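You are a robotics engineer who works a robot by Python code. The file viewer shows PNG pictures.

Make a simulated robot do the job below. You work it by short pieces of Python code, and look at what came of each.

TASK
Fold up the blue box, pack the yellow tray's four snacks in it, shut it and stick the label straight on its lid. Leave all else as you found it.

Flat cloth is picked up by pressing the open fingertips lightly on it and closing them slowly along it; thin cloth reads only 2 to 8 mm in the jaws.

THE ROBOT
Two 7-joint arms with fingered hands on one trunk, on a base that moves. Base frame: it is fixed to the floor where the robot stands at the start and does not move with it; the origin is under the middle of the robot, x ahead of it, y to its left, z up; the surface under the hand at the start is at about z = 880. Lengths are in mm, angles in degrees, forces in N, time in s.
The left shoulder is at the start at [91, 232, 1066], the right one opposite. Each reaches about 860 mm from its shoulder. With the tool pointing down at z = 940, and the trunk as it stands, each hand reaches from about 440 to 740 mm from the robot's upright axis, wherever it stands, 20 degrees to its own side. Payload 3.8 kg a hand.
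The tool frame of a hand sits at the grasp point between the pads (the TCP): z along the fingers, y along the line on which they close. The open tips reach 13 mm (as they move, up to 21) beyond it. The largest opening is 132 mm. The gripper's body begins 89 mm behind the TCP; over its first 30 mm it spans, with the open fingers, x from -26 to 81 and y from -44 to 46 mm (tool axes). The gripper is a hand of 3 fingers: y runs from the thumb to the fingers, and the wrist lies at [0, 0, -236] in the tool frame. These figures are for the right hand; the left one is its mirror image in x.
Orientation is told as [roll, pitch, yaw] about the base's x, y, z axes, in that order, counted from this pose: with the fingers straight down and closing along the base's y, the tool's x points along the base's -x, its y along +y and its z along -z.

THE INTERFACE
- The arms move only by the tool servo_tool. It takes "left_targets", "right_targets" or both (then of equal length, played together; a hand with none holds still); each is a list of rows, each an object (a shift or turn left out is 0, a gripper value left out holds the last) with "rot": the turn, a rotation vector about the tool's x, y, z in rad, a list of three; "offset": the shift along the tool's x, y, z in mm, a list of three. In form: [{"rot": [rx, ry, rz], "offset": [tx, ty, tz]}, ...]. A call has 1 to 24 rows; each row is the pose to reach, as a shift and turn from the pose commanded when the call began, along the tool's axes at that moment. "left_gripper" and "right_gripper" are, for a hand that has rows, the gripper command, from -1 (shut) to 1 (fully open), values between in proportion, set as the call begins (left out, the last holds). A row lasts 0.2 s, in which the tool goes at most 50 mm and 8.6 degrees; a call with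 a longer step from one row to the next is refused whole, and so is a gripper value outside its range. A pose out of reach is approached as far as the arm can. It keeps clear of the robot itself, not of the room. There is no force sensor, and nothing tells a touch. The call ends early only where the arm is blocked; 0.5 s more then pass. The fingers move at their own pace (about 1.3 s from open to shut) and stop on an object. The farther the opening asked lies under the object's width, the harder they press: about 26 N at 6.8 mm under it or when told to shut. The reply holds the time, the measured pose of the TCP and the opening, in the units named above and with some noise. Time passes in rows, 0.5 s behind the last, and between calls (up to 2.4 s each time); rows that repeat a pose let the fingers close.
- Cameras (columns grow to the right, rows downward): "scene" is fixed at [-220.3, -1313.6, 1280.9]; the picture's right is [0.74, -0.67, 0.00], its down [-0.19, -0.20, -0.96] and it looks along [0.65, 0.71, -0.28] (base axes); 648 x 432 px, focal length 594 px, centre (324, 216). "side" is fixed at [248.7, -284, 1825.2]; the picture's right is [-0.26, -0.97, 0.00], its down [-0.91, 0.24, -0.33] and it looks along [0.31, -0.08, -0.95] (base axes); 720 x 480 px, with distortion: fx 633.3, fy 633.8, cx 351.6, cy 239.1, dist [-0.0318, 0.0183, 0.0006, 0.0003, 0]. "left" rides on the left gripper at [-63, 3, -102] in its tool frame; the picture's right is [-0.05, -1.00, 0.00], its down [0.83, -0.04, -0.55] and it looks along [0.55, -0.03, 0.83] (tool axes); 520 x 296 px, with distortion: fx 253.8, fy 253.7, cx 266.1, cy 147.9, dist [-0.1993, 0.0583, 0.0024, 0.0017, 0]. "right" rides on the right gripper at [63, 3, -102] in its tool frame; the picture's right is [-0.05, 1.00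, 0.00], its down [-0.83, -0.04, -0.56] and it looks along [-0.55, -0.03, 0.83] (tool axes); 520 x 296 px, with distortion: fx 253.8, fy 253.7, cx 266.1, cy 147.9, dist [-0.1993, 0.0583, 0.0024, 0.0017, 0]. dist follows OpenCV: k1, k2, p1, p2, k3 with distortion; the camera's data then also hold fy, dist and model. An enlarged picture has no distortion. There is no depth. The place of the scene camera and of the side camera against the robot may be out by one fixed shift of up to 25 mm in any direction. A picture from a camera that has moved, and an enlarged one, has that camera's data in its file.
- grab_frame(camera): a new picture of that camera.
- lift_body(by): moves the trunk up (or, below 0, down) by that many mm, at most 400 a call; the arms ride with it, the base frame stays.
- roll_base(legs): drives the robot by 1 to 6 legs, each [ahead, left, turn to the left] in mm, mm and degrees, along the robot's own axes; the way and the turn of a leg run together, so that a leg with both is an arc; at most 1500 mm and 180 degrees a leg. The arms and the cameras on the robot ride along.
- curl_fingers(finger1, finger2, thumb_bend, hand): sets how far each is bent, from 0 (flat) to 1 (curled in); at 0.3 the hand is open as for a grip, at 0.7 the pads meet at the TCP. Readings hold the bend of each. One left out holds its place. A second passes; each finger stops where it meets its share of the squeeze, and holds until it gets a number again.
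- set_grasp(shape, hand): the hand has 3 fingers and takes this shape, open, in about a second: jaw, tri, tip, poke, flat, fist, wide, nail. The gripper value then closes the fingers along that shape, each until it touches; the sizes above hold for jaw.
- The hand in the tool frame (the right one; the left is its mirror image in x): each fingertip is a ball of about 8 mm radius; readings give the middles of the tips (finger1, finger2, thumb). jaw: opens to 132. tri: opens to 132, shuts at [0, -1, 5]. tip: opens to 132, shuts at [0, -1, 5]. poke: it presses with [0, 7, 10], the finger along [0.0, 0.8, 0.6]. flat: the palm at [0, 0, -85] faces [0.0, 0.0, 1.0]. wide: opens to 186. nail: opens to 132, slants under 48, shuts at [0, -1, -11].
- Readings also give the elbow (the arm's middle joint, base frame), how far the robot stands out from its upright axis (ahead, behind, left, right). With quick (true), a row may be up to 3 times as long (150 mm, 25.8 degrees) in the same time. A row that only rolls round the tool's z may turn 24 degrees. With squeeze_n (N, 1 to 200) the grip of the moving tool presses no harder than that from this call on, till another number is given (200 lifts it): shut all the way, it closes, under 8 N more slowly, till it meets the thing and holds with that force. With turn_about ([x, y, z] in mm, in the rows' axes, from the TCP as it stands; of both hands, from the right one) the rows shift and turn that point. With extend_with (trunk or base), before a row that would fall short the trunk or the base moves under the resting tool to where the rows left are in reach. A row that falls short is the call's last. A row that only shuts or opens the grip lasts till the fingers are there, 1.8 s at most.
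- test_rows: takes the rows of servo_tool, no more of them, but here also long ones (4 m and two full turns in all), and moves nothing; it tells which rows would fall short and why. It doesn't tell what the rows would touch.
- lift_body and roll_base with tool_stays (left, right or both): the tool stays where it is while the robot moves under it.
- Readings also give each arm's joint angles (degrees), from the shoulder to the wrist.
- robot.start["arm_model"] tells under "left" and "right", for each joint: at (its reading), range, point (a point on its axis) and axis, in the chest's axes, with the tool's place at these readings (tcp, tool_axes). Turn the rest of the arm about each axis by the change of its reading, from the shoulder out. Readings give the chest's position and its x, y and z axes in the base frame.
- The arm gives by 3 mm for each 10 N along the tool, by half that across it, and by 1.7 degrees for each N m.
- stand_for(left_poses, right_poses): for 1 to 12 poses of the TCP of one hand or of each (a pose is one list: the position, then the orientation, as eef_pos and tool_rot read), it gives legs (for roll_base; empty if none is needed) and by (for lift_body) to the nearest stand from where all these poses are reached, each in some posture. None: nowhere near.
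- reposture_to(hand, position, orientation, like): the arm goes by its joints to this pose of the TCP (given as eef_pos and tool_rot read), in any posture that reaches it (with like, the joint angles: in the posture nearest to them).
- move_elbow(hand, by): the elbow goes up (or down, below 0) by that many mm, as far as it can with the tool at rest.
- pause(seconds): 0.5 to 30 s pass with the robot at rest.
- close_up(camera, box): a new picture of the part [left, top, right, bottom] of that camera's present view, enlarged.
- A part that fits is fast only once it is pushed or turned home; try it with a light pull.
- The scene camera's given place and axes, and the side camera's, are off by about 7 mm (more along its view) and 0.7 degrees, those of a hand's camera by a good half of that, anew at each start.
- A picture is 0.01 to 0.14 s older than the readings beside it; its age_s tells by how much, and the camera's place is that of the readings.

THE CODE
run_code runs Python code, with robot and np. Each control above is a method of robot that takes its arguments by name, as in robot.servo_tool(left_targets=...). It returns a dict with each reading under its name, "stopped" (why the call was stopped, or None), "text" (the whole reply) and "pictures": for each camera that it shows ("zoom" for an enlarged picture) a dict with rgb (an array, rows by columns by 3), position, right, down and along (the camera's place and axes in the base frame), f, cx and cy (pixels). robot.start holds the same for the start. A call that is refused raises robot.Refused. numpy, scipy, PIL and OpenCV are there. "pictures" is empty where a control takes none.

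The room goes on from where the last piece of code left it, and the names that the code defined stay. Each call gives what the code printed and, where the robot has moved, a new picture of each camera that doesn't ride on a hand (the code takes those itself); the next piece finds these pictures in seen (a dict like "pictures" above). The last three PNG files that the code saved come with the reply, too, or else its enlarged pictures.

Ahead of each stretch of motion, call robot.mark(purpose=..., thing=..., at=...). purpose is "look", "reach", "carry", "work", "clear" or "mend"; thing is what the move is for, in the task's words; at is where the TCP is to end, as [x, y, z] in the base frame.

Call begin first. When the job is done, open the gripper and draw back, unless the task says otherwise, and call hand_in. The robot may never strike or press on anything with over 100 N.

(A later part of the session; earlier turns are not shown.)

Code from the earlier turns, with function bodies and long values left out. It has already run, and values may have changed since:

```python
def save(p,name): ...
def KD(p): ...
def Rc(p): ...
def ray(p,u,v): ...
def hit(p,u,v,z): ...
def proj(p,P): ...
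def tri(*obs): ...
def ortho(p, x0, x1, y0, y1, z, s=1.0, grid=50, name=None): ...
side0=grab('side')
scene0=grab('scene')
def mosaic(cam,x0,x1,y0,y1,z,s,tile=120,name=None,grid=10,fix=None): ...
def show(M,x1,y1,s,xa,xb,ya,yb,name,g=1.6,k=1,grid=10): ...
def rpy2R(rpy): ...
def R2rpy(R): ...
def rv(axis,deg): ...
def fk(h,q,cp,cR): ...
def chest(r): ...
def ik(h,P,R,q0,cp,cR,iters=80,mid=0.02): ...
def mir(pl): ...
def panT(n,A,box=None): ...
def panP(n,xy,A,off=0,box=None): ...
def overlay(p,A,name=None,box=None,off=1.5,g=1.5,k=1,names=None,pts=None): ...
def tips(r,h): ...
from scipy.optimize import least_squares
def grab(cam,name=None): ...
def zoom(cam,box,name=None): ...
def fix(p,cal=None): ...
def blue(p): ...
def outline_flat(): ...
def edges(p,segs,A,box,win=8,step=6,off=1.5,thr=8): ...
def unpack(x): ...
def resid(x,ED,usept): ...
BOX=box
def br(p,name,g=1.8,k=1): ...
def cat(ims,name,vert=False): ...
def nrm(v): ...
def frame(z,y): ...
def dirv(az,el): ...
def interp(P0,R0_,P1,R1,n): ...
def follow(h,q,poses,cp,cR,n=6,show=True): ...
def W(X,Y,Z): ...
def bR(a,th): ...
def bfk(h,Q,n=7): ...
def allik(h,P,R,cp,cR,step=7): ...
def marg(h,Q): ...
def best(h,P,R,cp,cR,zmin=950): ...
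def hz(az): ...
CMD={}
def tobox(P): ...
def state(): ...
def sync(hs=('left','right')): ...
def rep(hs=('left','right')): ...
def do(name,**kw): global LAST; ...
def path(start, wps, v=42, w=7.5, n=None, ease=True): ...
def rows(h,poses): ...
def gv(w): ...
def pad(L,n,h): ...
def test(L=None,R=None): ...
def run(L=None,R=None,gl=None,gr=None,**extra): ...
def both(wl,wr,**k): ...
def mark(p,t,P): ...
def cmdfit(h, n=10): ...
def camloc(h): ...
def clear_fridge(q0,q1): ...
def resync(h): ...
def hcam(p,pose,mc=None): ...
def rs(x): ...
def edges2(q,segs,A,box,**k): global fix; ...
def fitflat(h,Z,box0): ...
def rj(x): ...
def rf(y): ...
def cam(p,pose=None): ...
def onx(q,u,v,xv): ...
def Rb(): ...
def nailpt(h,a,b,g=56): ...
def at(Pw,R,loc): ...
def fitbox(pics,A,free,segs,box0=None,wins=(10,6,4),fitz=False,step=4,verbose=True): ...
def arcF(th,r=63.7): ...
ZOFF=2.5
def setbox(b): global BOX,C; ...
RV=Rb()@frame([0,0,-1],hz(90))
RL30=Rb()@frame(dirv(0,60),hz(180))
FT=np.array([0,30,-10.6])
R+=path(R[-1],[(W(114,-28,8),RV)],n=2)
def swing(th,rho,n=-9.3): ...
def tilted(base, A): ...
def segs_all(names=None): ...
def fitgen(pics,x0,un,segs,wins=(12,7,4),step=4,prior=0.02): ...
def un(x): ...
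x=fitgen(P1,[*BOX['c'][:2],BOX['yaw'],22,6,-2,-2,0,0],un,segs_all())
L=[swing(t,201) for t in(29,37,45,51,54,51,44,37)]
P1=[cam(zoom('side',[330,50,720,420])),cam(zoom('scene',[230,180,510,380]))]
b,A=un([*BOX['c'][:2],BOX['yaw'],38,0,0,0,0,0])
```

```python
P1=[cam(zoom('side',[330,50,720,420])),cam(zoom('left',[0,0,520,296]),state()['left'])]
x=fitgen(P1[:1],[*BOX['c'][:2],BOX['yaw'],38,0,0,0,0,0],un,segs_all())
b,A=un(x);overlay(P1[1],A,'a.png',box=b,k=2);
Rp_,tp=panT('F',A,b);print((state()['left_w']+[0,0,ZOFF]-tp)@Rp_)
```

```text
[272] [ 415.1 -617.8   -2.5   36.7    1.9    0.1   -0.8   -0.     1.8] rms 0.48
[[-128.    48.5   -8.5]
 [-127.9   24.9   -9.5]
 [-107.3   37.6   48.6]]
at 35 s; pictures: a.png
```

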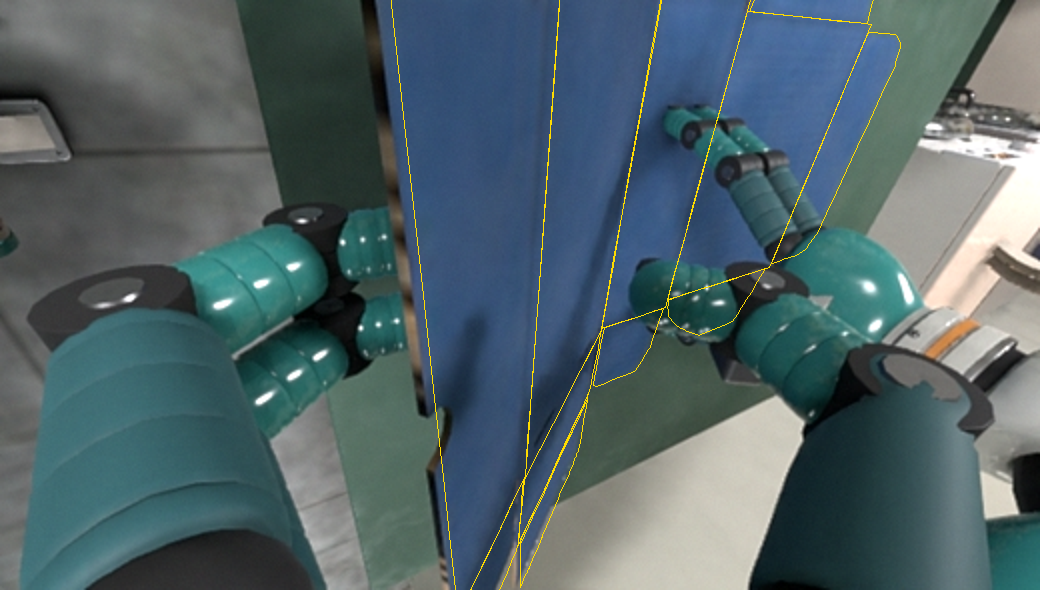

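```python
RV=Rb()@frame([0,0,-1],hz(90))
L=[swing(t,r_) for t,r_ in((33,201),(27,201),(20,202),(13,203),(7,204),(2,205),(-1,206),(-1,206))]
R=[CMD['right']]+[(W(*p),RV) for p in((112,-30,42),(82,-37,55),(50,-45,50),(35,-50,38),(35,-50,26),(35,-50,16),(35,-50,11))]
test(L,R)
mark('work','blue box floor',R[-1][0])
run(L,R,gr=90);rep()
P1=[cam(zoom('side',[330,50,720,420])),cam(zoom('scene',[230,180,510,380]))]
for q_,nm in zip(P1,('a.png','b.png')): overlay(q_,{'B':25},nm,k=1.4)
```

```text
8 rows: every row is in reach
left fingertips at the last pose, as now bent (base frame): [[286.0, -562.0, 867.0], [284.0, -586.0, 868.0], [337.0, -576.0, 899.0]]
right fingertips at the last pose, as now bent (base frame): [[439.0, -595.0, 885.0], [463.0, -596.0, 885.0], [445.0, -744.0, 886.0]]
NOTE ["left joints allow a turn about the tool's z of: [290.0, -60.0]", "right joints allow a turn about the tool's z of: [30.0, -320.0]"]
t 37.2 stopped None base [-144.7, -611.8, -0.1] chest [-95.7, -612.8, 1048.7]
left tcp [ 314.9 -576.1  874.4] rpy [-30.   -0.1  87.8] lag [-1.2 -0.8  1. ] rotlag [ 0.1 -0.   0.2] w 42.9 nail [0.6, 0.6, 0.42]
   q [ 143.   51. -102.  131. -107.   73.  112.] elbow [232.8, -300.1, 1201.2] tips [[-11.5, 29.5, -10.9], [12.3, 30.6, -10.5], [-0.5, -31.3, -12.0]] 
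   tips in box [[-132.8, 48.5, -9.9], [-133.4, 24.7, -10.8], [-80.6, 37.8, 21.4]]
right tcp [ 450.3 -668.9  896.4] rpy [ 1.  -0.6 -2.1] lag [2.6 0.3 6.4] rotlag [ 1.  -0.6  0.4] w 88.3 jaw [0.43, 0.43, 0.43]
   q [ 137.   44. -102.   74.  -64.   78.  145.] elbow [251.7, -890.9, 1171.0] tips [[11.6, 53.0, 5.1], [-12.0, 52.7, 4.6], [-0.2, -54.0, 3.9]] 
   tips in box [[25.7, 3.4, 13.1], [49.3, 3.2, 13.8], [38.2, -103.5, 12.6]]
at 37 s; pictures: scene, side, a.png, b.png
```

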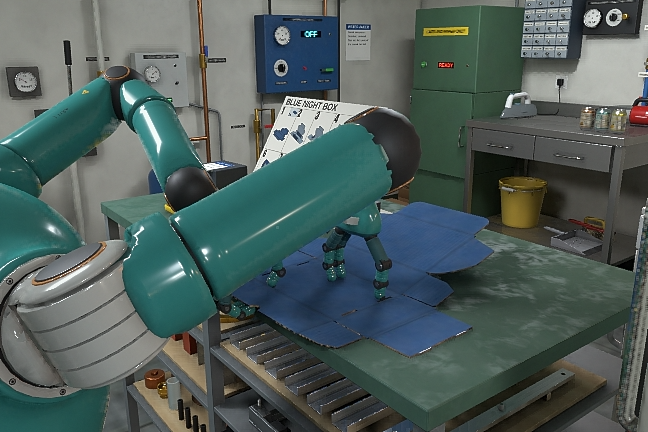

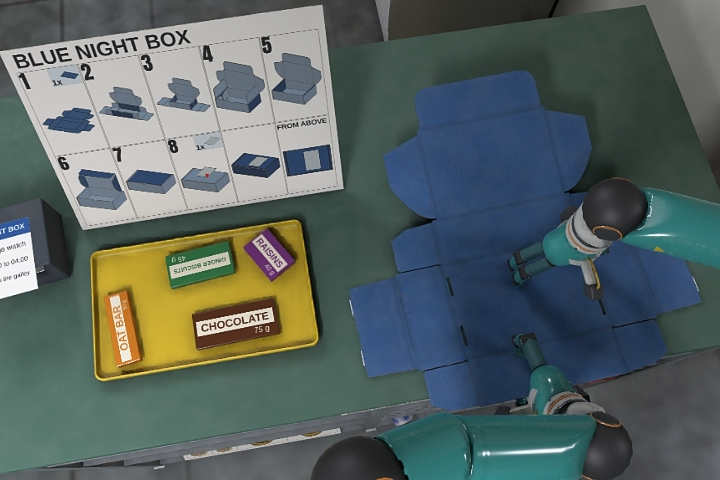

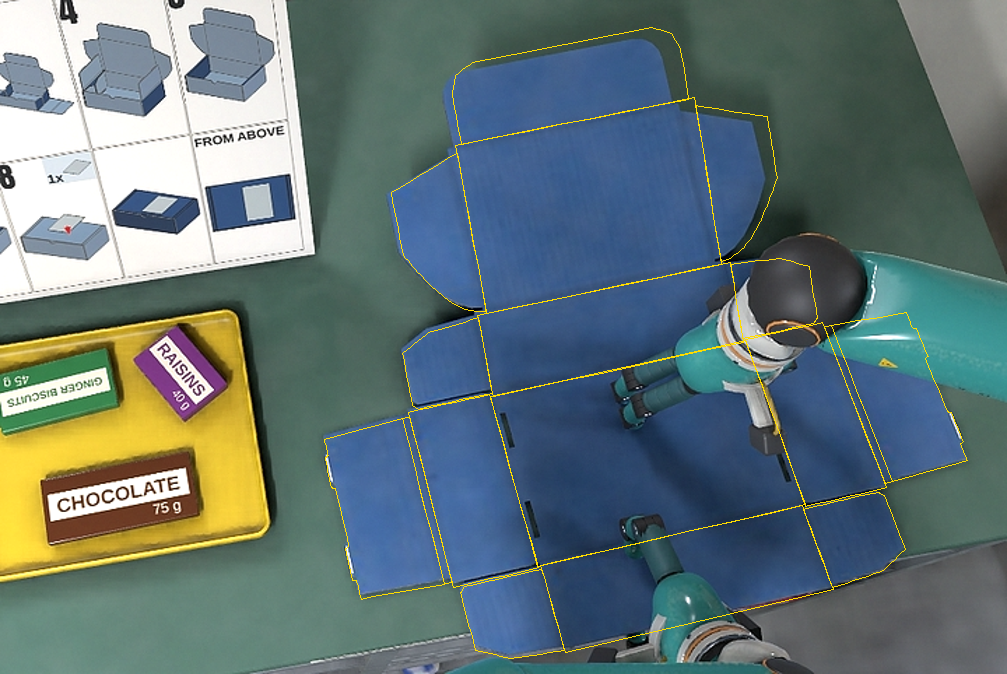

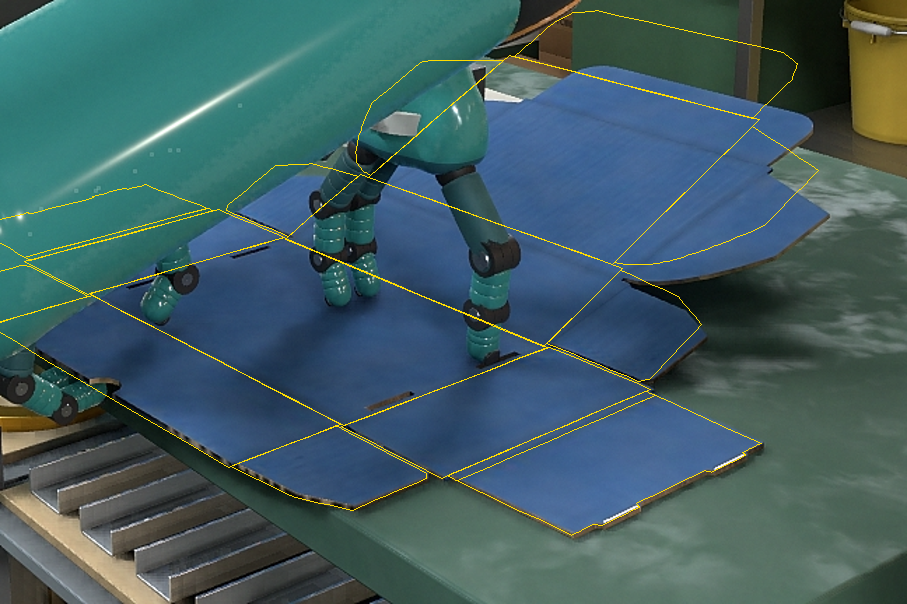

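```python
def mk(free,A0,z=883.):
    def un(x): return {'c':np.array([x[0],x[1],z]),'yaw':x[2]},{**A0,**dict(zip(free,x[3:]))}
    return un
def fit(pics,A0,free,segs=None,wins=(14,8,4),box=None,**k):
    box=box or BOX;un=mk(free,A0);print(free,end=' ')
    x=fitgen(pics,[*box['c'][:2],box['yaw']]+[A0.get(f,0) for f in free],un,segs or segs_all(),wins=wins,**k);return un(x)
b,A=fit(P1,{'B':15},['B','lid','F'],wins=(22,12,6,4));setbox(b);ANG=A
for q_,nm in zip(P1,('a.png','b.png')): overlay(q_,A,nm,k=1.4)
```

```text
['B', 'lid', 'F'] [322, 247] [ 417.4 -617.7   -2.7   15.7   -0.1    1.2] rms 0.63
at 37 s; pictures: a.png, b.png
```

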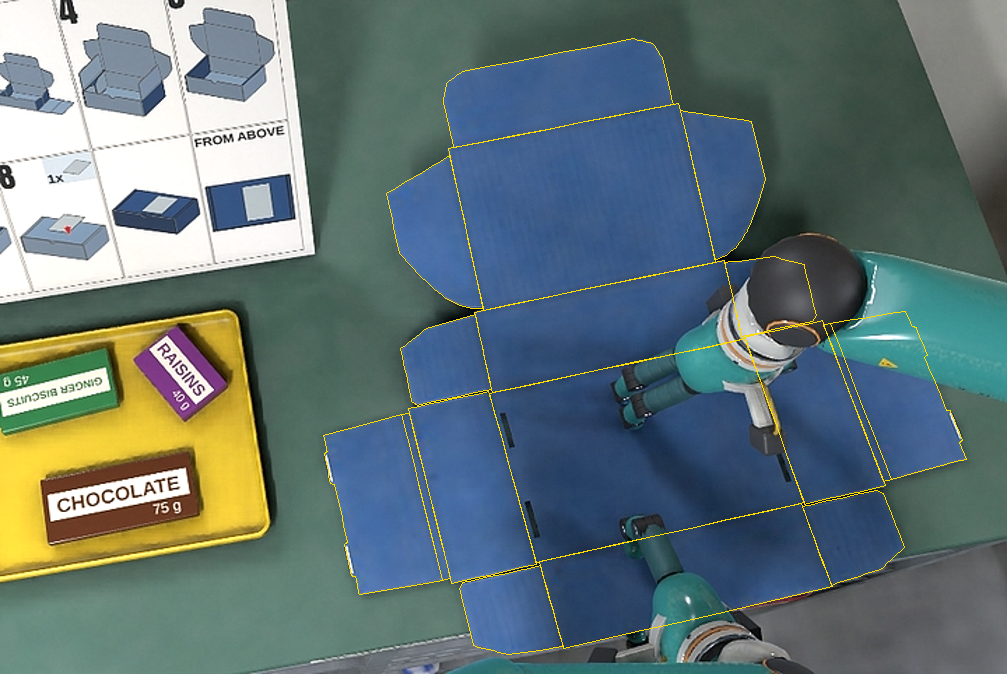

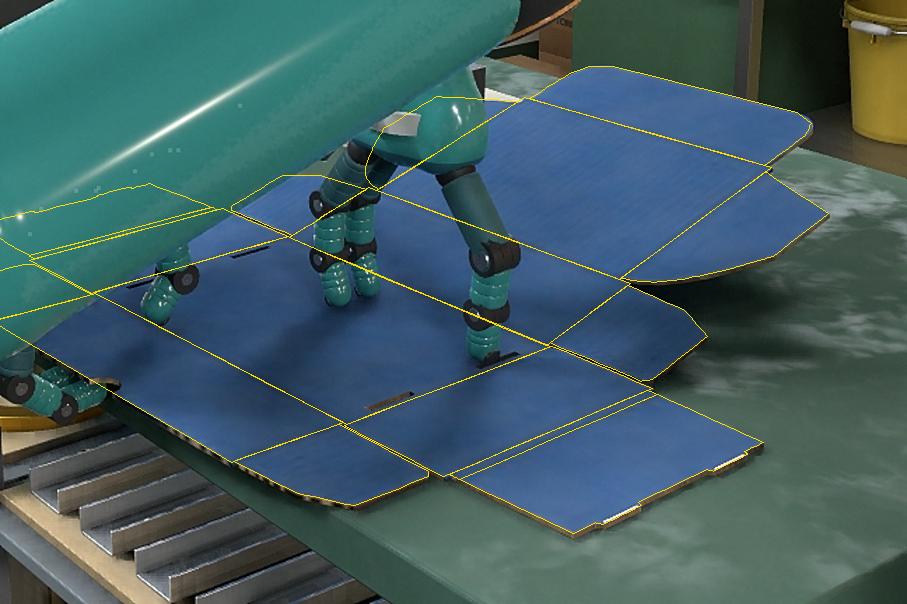

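```python
RL30=Rb()@frame(dirv(0,60),hz(180))
def fwall(th,rho,Y=39):
    t=np.radians(th);n=-(max(7.8,8.5*np.sin(t)-7*np.cos(t))+1.5)
    return at(W(-74-rho*np.cos(t)+n*np.sin(t),Y,1.5+rho*np.sin(t)+n*np.cos(t)),RL30,FT)
L=[fwall(t,r_) for t,r_ in((6,58),(18,57),(33,56),(50,55),(67,54),(84,53),(100,52),(114,52),(123,52),(126,52),(120,52),(100,52),(80,52),(65,52))]
test(L)
mark('work','blue box front wall',L[9][0])
run(L);rep()
P1=[cam(zoom('side',[330,50,720,420])),cam(zoom('scene',[230,180,510,380]))]
for q_,nm in zip(P1,('a.png','b.png')): overlay(q_,{**ANG,'F':80},nm,k=1.4)
overlay(cam(zoom('left',[0,0,520,296]),state()['left']),{**ANG,'F':80},'c.png',k=2)
```

```text
14 rows: every row is in reach
left fingertips at the last pose, as now bent (base frame): [[316.0, -561.0, 924.0], [315.0, -585.0, 923.0], [367.0, -576.0, 955.0]]
NOTE ["left joints allow a turn about the tool's z of: [270.0, -70.0]"]
t 41.2 stopped None base [-144.7, -611.7, -0.1] chest [-94.9, -612.1, 1049.6]
left tcp [ 346.5 -576.6  928.9] rpy [-30.1   0.   87.2] lag [ 0.2 -1.4 -0.6] rotlag [-0.  -0.1 -0.1] w 42.6 nail [0.61, 0.61, 0.42]
   q [147.  54. -99. 124. -98.  72. 100.] elbow [213.8, -287.8, 1225.0] tips [[-11.5, 29.5, -10.9], [11.4, 29.7, -11.2], [-0.5, -31.3, -12.0]] 
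   tips in box [[-103.8, 49.2, 44.5], [-104.1, 26.3, 44.7], [-51.7, 38.1, 76.0]]
right tcp [ 449.7 -667.3  894.4] rpy [ 1.1 -0.7 -2.5] lag [2.  1.9 4.4] rotlag [ 1.1 -0.7  0. ] w 90.3 jaw [0.42, 0.43, 0.42]
   q [ 137.   43. -102.   74.  -64.   78.  146.] elbow [249.4, -890.4, 1170.8] tips [[12.1, 54.8, 5.1], [-12.0, 52.8, 5.9], [-0.2, -54.0, 3.9]] 
   tips in box [[22.3, 6.8, 11.2], [46.4, 4.9, 10.7], [35.1, -101.9, 10.5]]
at 41 s; pictures: scene, side, a.png, b.png, c.png
```

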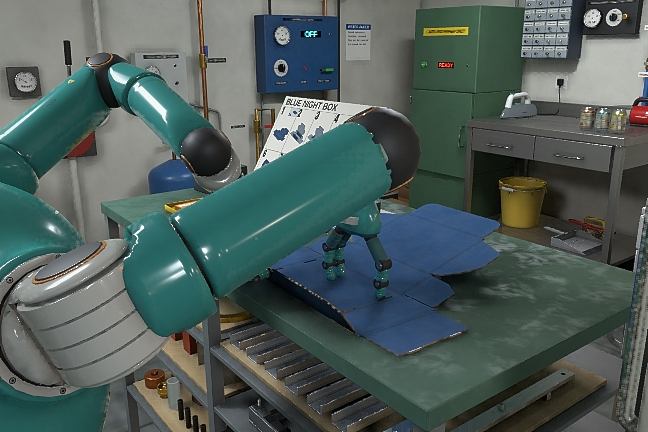

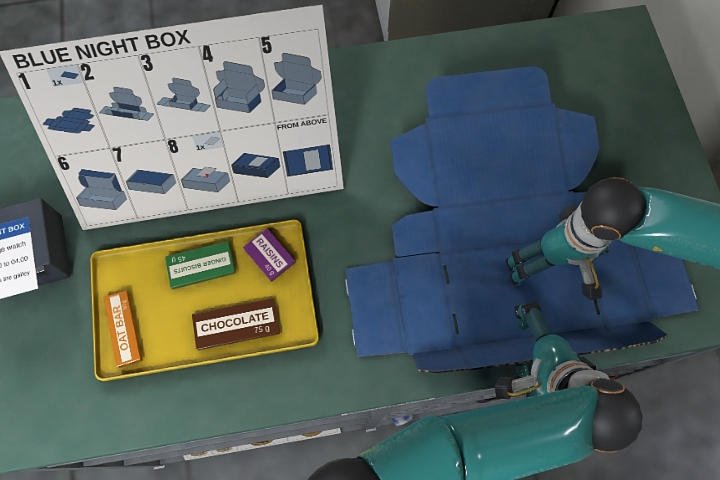

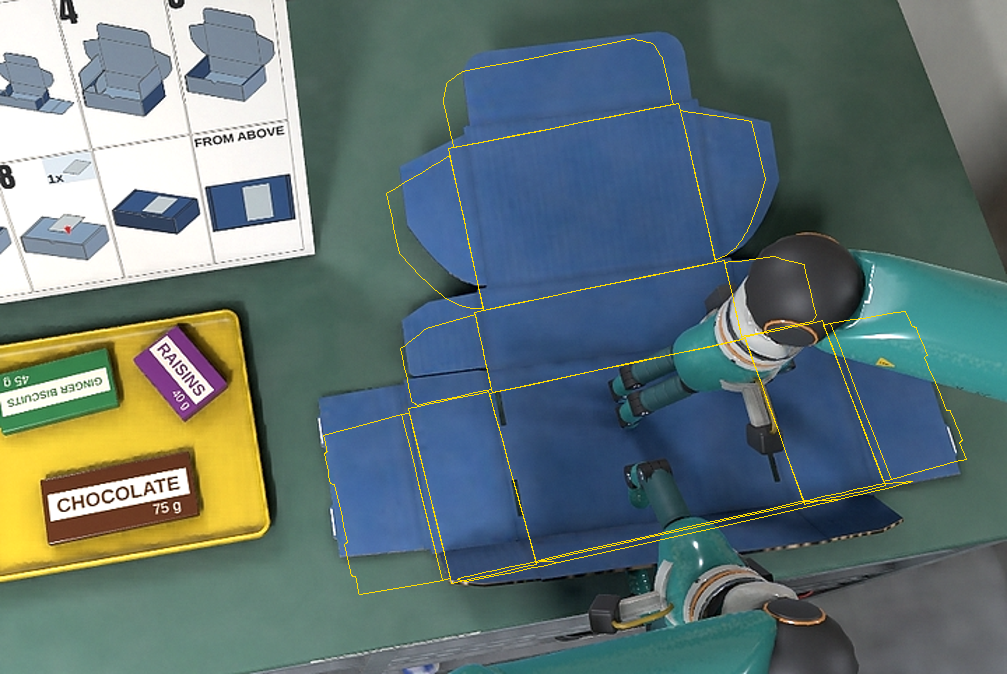

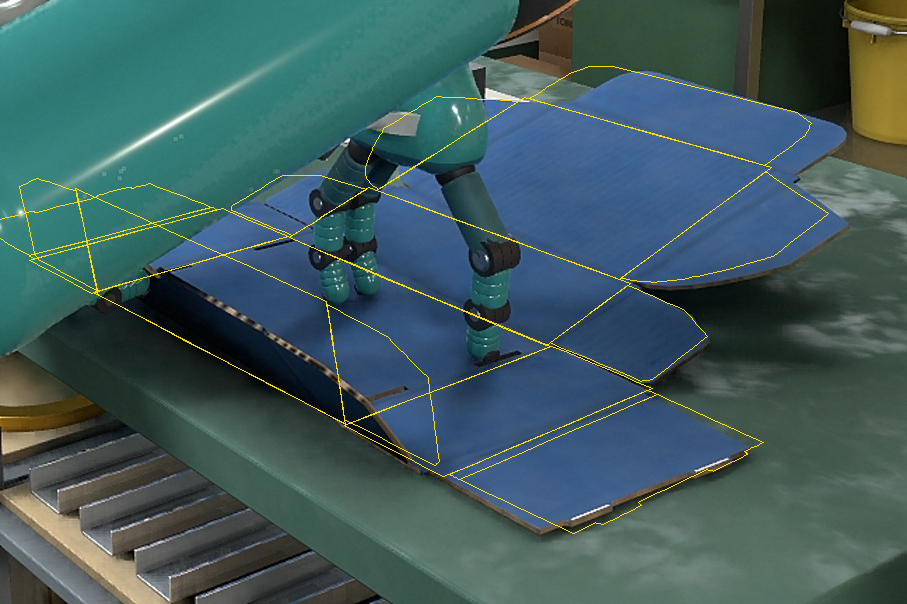

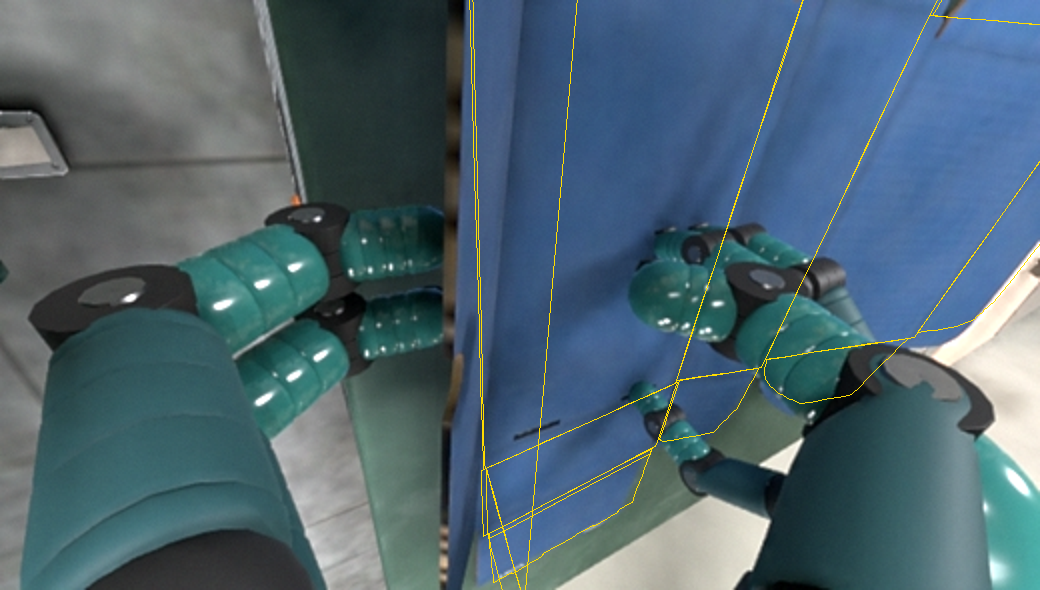

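```python
b0={'c':BOX['c']+[10,0,0],'yaw':-8}
sg=[s for s in segs_all() if s[0] not in('F','eFL','eFR')]
b,A=fit(P1,{'B':15,'F':52},['B','lid'],segs=sg,box=b0,wins=(25,14,6,4));setbox(b)
b,A=fit(P1,A,['B','lid','F'],wins=(12,6,4));setbox(b);ANG=A
for q_,nm in zip(P1,('a.png','b.png')): overlay(q_,A,nm,k=1.4)
overlay(cam(zoom('left',[0,0,520,296]),state()['left']),A,'c.png',k=2)
Rp_,tp=panT('F',A,b);print((state()['left_w']+[0,0,ZOFF]-tp)@Rp_)
print(tobox(fwall(126,52)[0]))
```

```text
['B', 'lid'] [228, 191] [ 428.9 -613.9   -7.5   15.4   -0.3] rms 0.55
['B', 'lid', 'F'] [301, 191] [ 428.9 -614.    -7.5   15.4   -0.4   54.5] rms 0.53
[[-134.8   35.3  -11.1]
 [-134.    12.5   -9.7]
 [-129.7   28.6   50.1]]
[-22.4  41.6  56.7]
at 41 s; pictures: a.png, b.png, c.png
```

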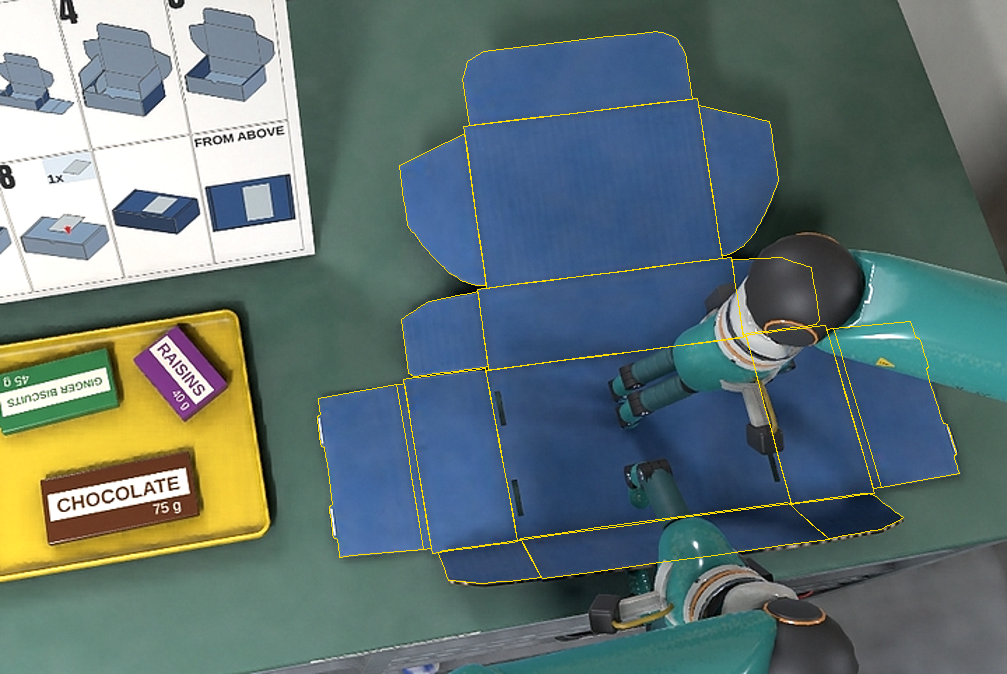

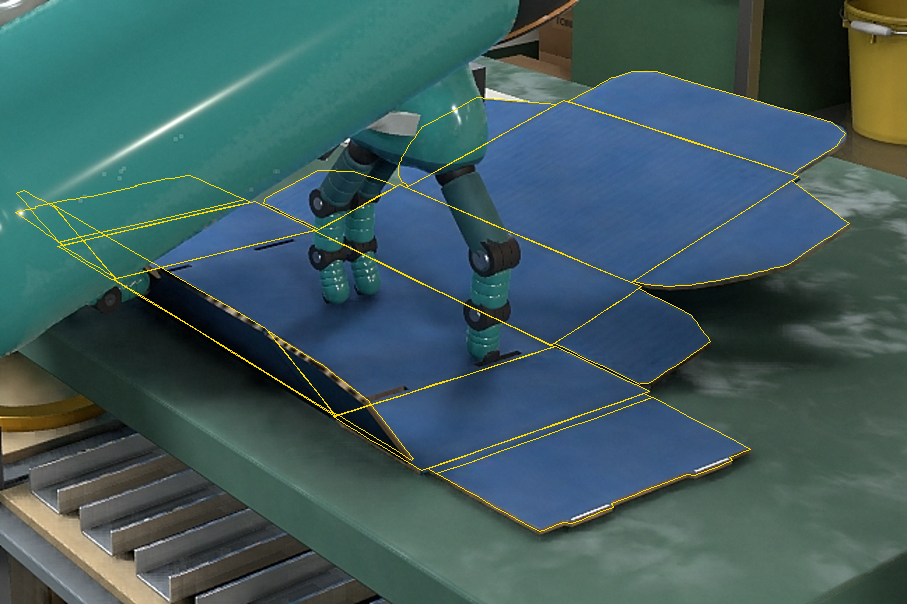

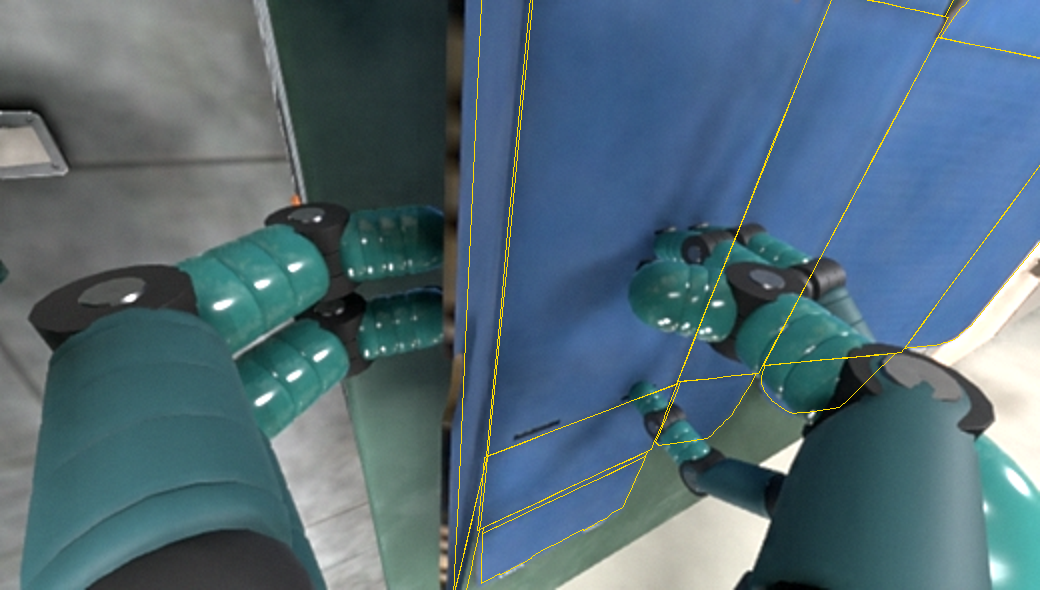

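```python
RL30=Rb()@frame(dirv(0,60),hz(180))
Ph,Rh=CMD['right'];HP=(Ph+[0,0,-5.0],rv([1,0,0],-1.0)@Rh)
L=[fwall(t,r_,Y) for t,r_,Y in((52,60,34),(58,60,42),(75,58,42),(92,56,42),(108,54,42),(122,52,42),(133,51,42),(140,51,42))]
R=path(CMD['right'],[HP],n=2)
test(L,R)
mark('work','blue box front wall',L[-1][0])
run(L,R);rep()
P1=[cam(zoom('side',[330,50,720,420])),cam(zoom('scene',[230,180,510,380]))]
b,A=fit(P1,ANG,['B'],segs=sg,wins=(14,6,4));setbox(b)
for q_,nm in zip(P1,('a.png','b.png')): overlay(q_,{**ANG,'F':135},nm,k=1.4)
br(zoom('scene',[330,285,400,335]),'c.png',1.8,1.5)
```

```text
8 rows: every row is in reach
left fingertips at the last pose, as now bent (base frame): [[393.0, -554.0, 923.0], [390.0, -578.0, 923.0], [444.0, -573.0, 954.0]]
right fingertips at the last pose, as now bent (base frame): [[438.0, -614.0, 879.0], [462.0, -617.0, 879.0], [446.0, -723.0, 882.0]]
NOTE ["left joints allow a turn about the tool's z of: [250.0, -90.0]", "right joints allow a turn about the tool's z of: [30.0, -320.0]"]
t 43.3 stopped None base [-144.8, -611.7, -0.1] chest [-97.8, -612.6, 1050.0]
left tcp [ 421.6 -569.3  929.5] rpy [-30.    0.   82.4] lag [-1.3  1.6  1. ] rotlag [-0.   0.  -0.1] w 43.6 nail [0.61, 0.6, 0.42]
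   q [142.  55. -99. 110. -98.  67.  82.] elbow [221.6, -275.6, 1204.0] tips [[-11.5, 29.5, -10.9], [12.4, 30.9, -10.6], [-0.5, -31.3, -12.0]] 
   tips in box [[-44.0, 55.0, 45.2], [-45.1, 31.1, 44.2], [8.1, 43.8, 76.5]]
right tcp [ 449.6 -666.8  894.7] rpy [ 1.1 -0.9 -2.5] lag [1.9 2.4 9.7] rotlag [ 2.1 -0.9  0. ] w 91.0 jaw [0.43, 0.42, 0.43]
   q [ 137.   43. -102.   73.  -64.   78.  146.] elbow [249.8, -894.0, 1171.6] tips [[11.6, 52.9, 4.9], [-11.8, 55.4, 5.0], [-0.3, -54.6, 4.8]] 
   tips in box [[11.3, 2.1, 11.6], [34.4, 6.6, 12.0], [32.5, -103.9, 9.9]]
['B'] [228, 192] [ 428.8 -613.9   -7.5   15.4] rms 0.44
at 43 s; pictures: scene, side, a.png, b.png, c.png
```

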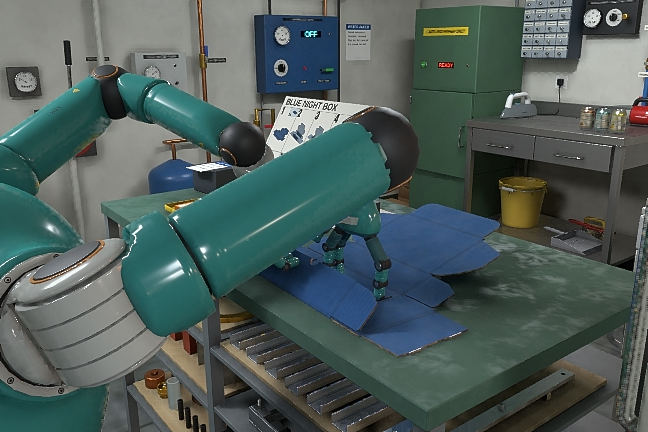

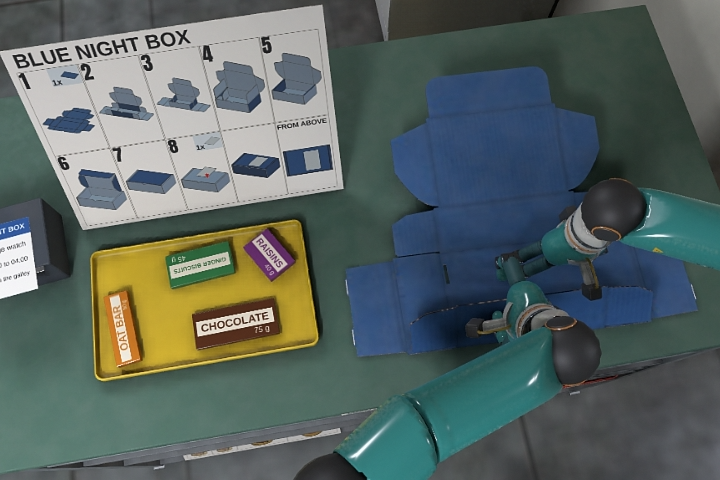

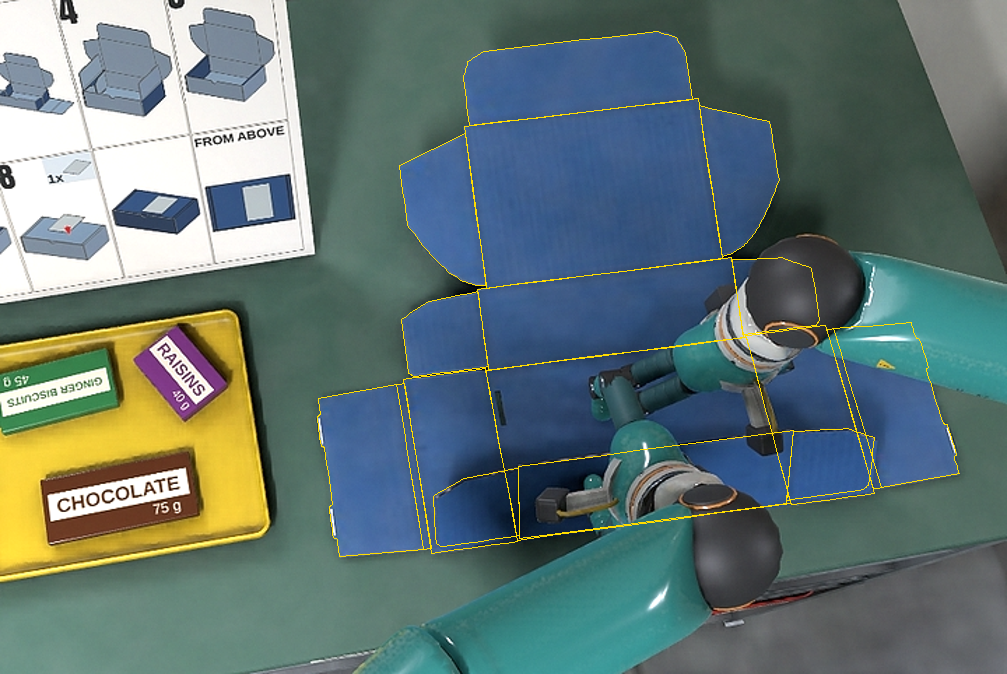

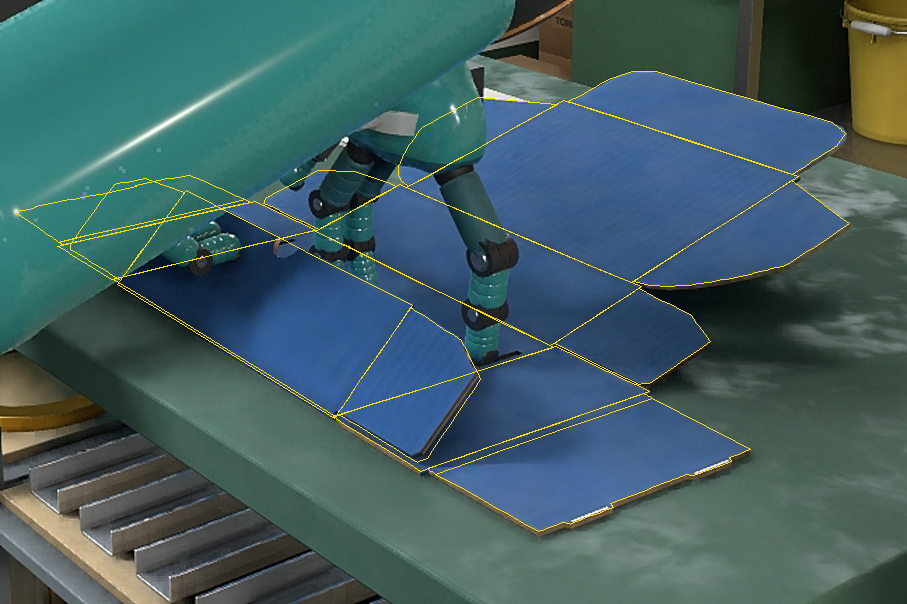

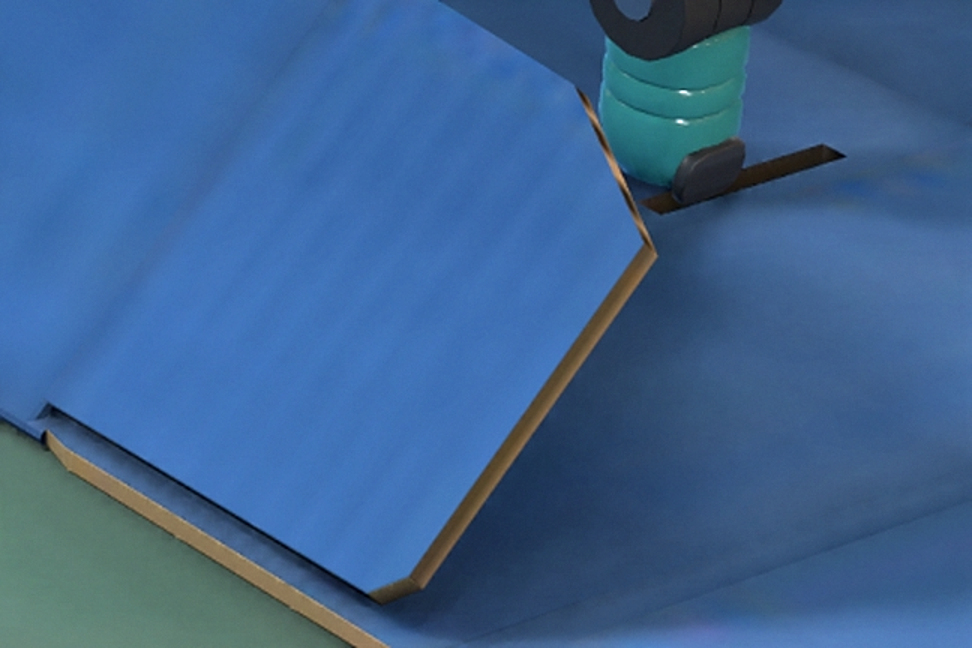

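```python
L=[fwall(t,r_,42) for t,r_ in((152,52),(164,53),(172,54),(172,54),(160,54),(135,54),(110,54),(88,55),(70,56))]
mark('work','blue box front wall',L[2][0])
run(L);rep()
P1=[cam(zoom('side',[330,50,720,420])),cam(zoom('scene',[230,180,510,380]))]
b,A=fit(P1,ANG,['B'],segs=sg,wins=(14,6,4));setbox(b)
for q_,nm in zip(P1,('a.png','b.png')): overlay(q_,{**ANG,'F':85},nm,k=1.4)
overlay(cam(zoom('left',[0,0,520,296]),state()['left']),{**ANG,'F':85},'c.png',k=2)
```

```text
NOTE ["left joints allow a turn about the tool's z of: [260.0, -80.0]"]
t 46.4 stopped None base [-144.7, -611.7, -0.1] chest [-97.5, -613.0, 1051.5]
left tcp [ 363.7 -561.4  935.2] rpy [-30.2  -0.1  82.5] lag [-0.6  1.6 -0.6] rotlag [ 0.1 -0.2 -0. ] w 42.2 nail [0.6, 0.61, 0.42]
   q [145.  59. -99. 123. -99.  70.  91.] elbow [208.7, -262.1, 1220.2] tips [[-12.3, 29.6, -9.5], [12.4, 29.9, -10.6], [-0.5, -31.3, -12.0]] 
   tips in box [[-101.7, 55.9, 49.5], [-102.5, 31.2, 50.3], [-50.4, 44.0, 82.3]]
right tcp [ 450.4 -669.6  896.2] rpy [ 1.1 -0.4 -2.7] lag [ 2.7 -0.4 11.2] rotlag [ 2.1 -0.5 -0.2] w 89.4 jaw [0.43, 0.43, 0.43]
   q [ 137.   43. -102.   73.  -64.   78.  146.] elbow [248.3, -894.6, 1171.9] tips [[11.6, 52.9, 4.9], [-11.7, 53.0, 5.6], [0.3, -53.5, 3.8]] 
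   tips in box [[12.7, -0.5, 13.2], [36.0, 1.5, 12.7], [32.9, -105.6, 12.4]]
['B'] [229, 196] [ 435.2 -616.2   -9.7   15.4] rms 0.35
at 46 s; pictures: scene, side, a.png, b.png, c.png
```

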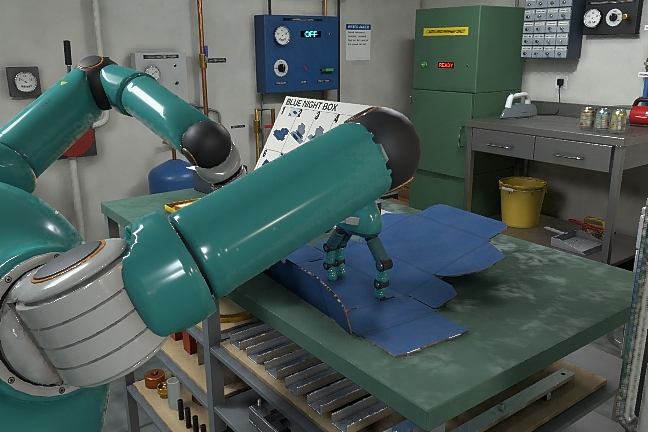

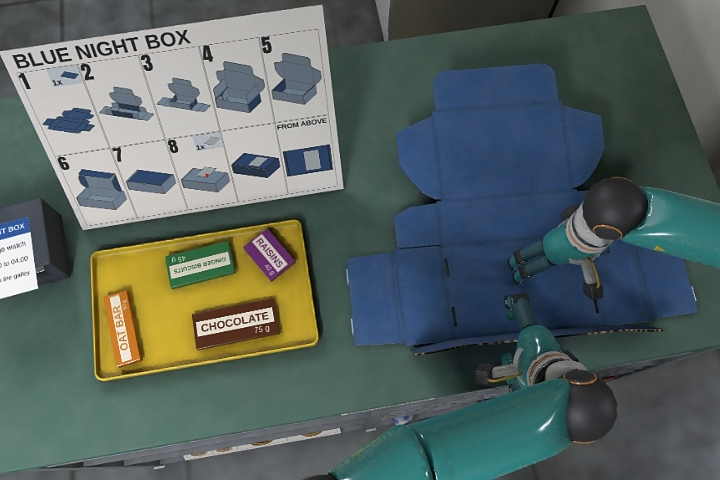

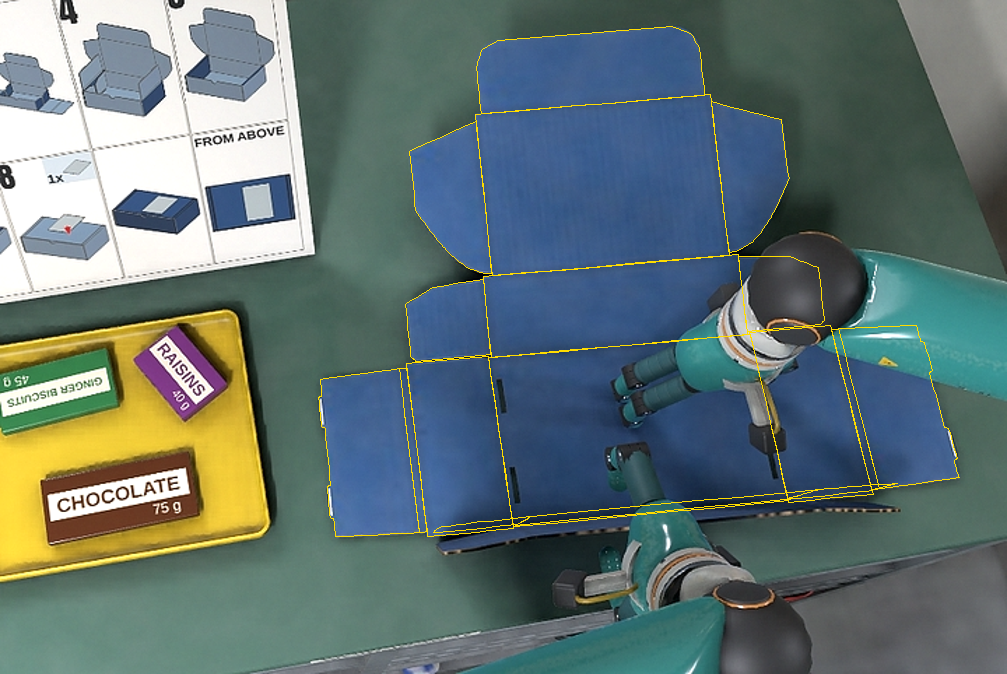

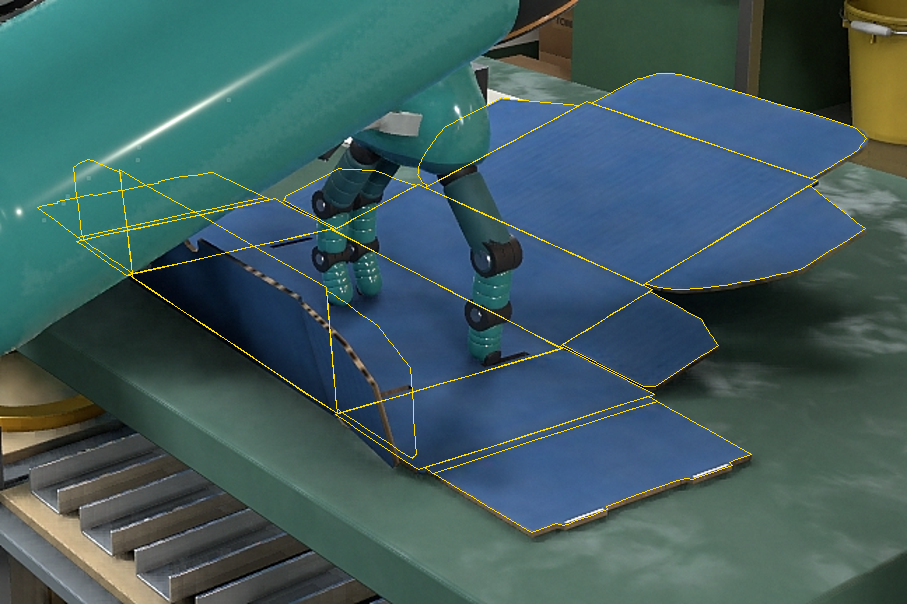

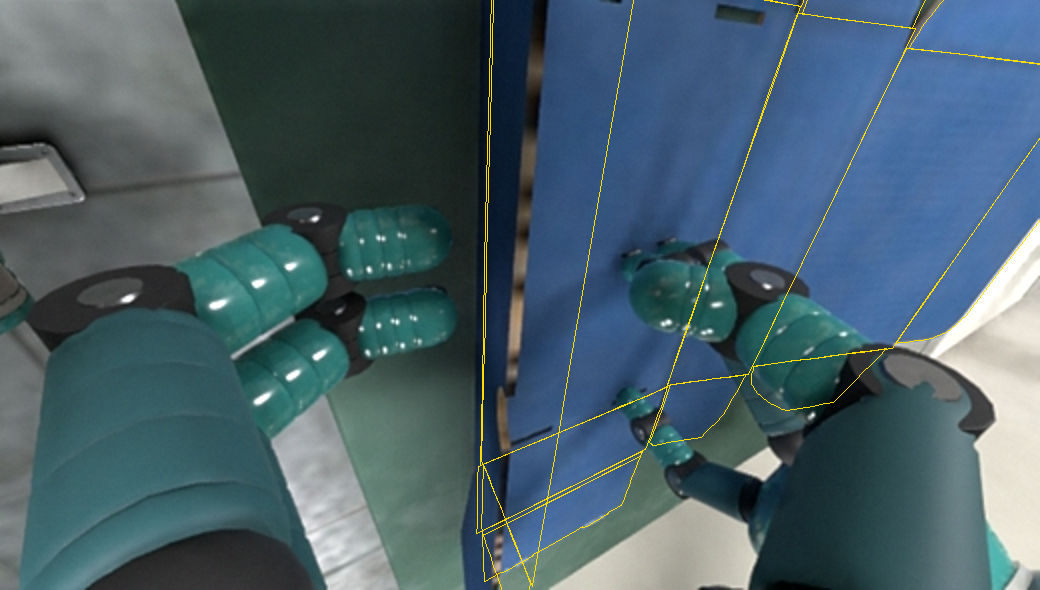

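```python
side0['cam']='side';scene0['cam']='scene';qa,qb=fix(side0),fix(scene0)
SH=[]
for a_,b_ in(((343,189),(337,228)),((324,7),(388,108)),((0,52),(286,96)),((84,230),(244,193))):
    X,e=tri((qa,*a_),(qb,*b_));SH.append(X);print(X,e)
SH=np.array(SH)
print('tray',[hit(qa,u,v,895).round() for u,v in((303,219),(321,343),(96,382),(90,252))])
b,A=fit([P1[0],P1[1]],{**ANG,'F':74,'eFL':-10,'eFR':-10},['B','lid'],segs=sg,wins=(6,4));setbox(b);ANG=A
overlay(cam(zoom('side',[400,300,690,400])),ANG,'a.png',k=1.6,off=0)
z=zoom('right',[0,0,520,296]);br(z,'b.png',1.3,2);PRx=z
overlay(cam(zoom('scene',[270,190,420,350])),ANG,'c.png',k=1.6,off=0)
```

```text
[ 661.1 -394.5  885.5] [1.2086374447950727, 1.2086374447949875]
[ 807.5 -410.4 1145. ] [0.609526272313125, 0.6095262723130677]
[ 847.3    7.4 1146.5] [0.6129422422187366, 0.6129422422181373]
[698.6  20.6 887. ] [0.047984890026484685, 0.04798489002644882]
tray [array([ 623., -319.,  895.]), array([ 426., -298.,  895.]), array([456.,  31., 895.]), array([656.,  13., 895.])]
['B', 'lid'] [228, 196] [ 435.2 -616.2   -9.7   15.4   -0.4] rms 0.35
at 46 s; pictures: a.png, b.png, c.png
```

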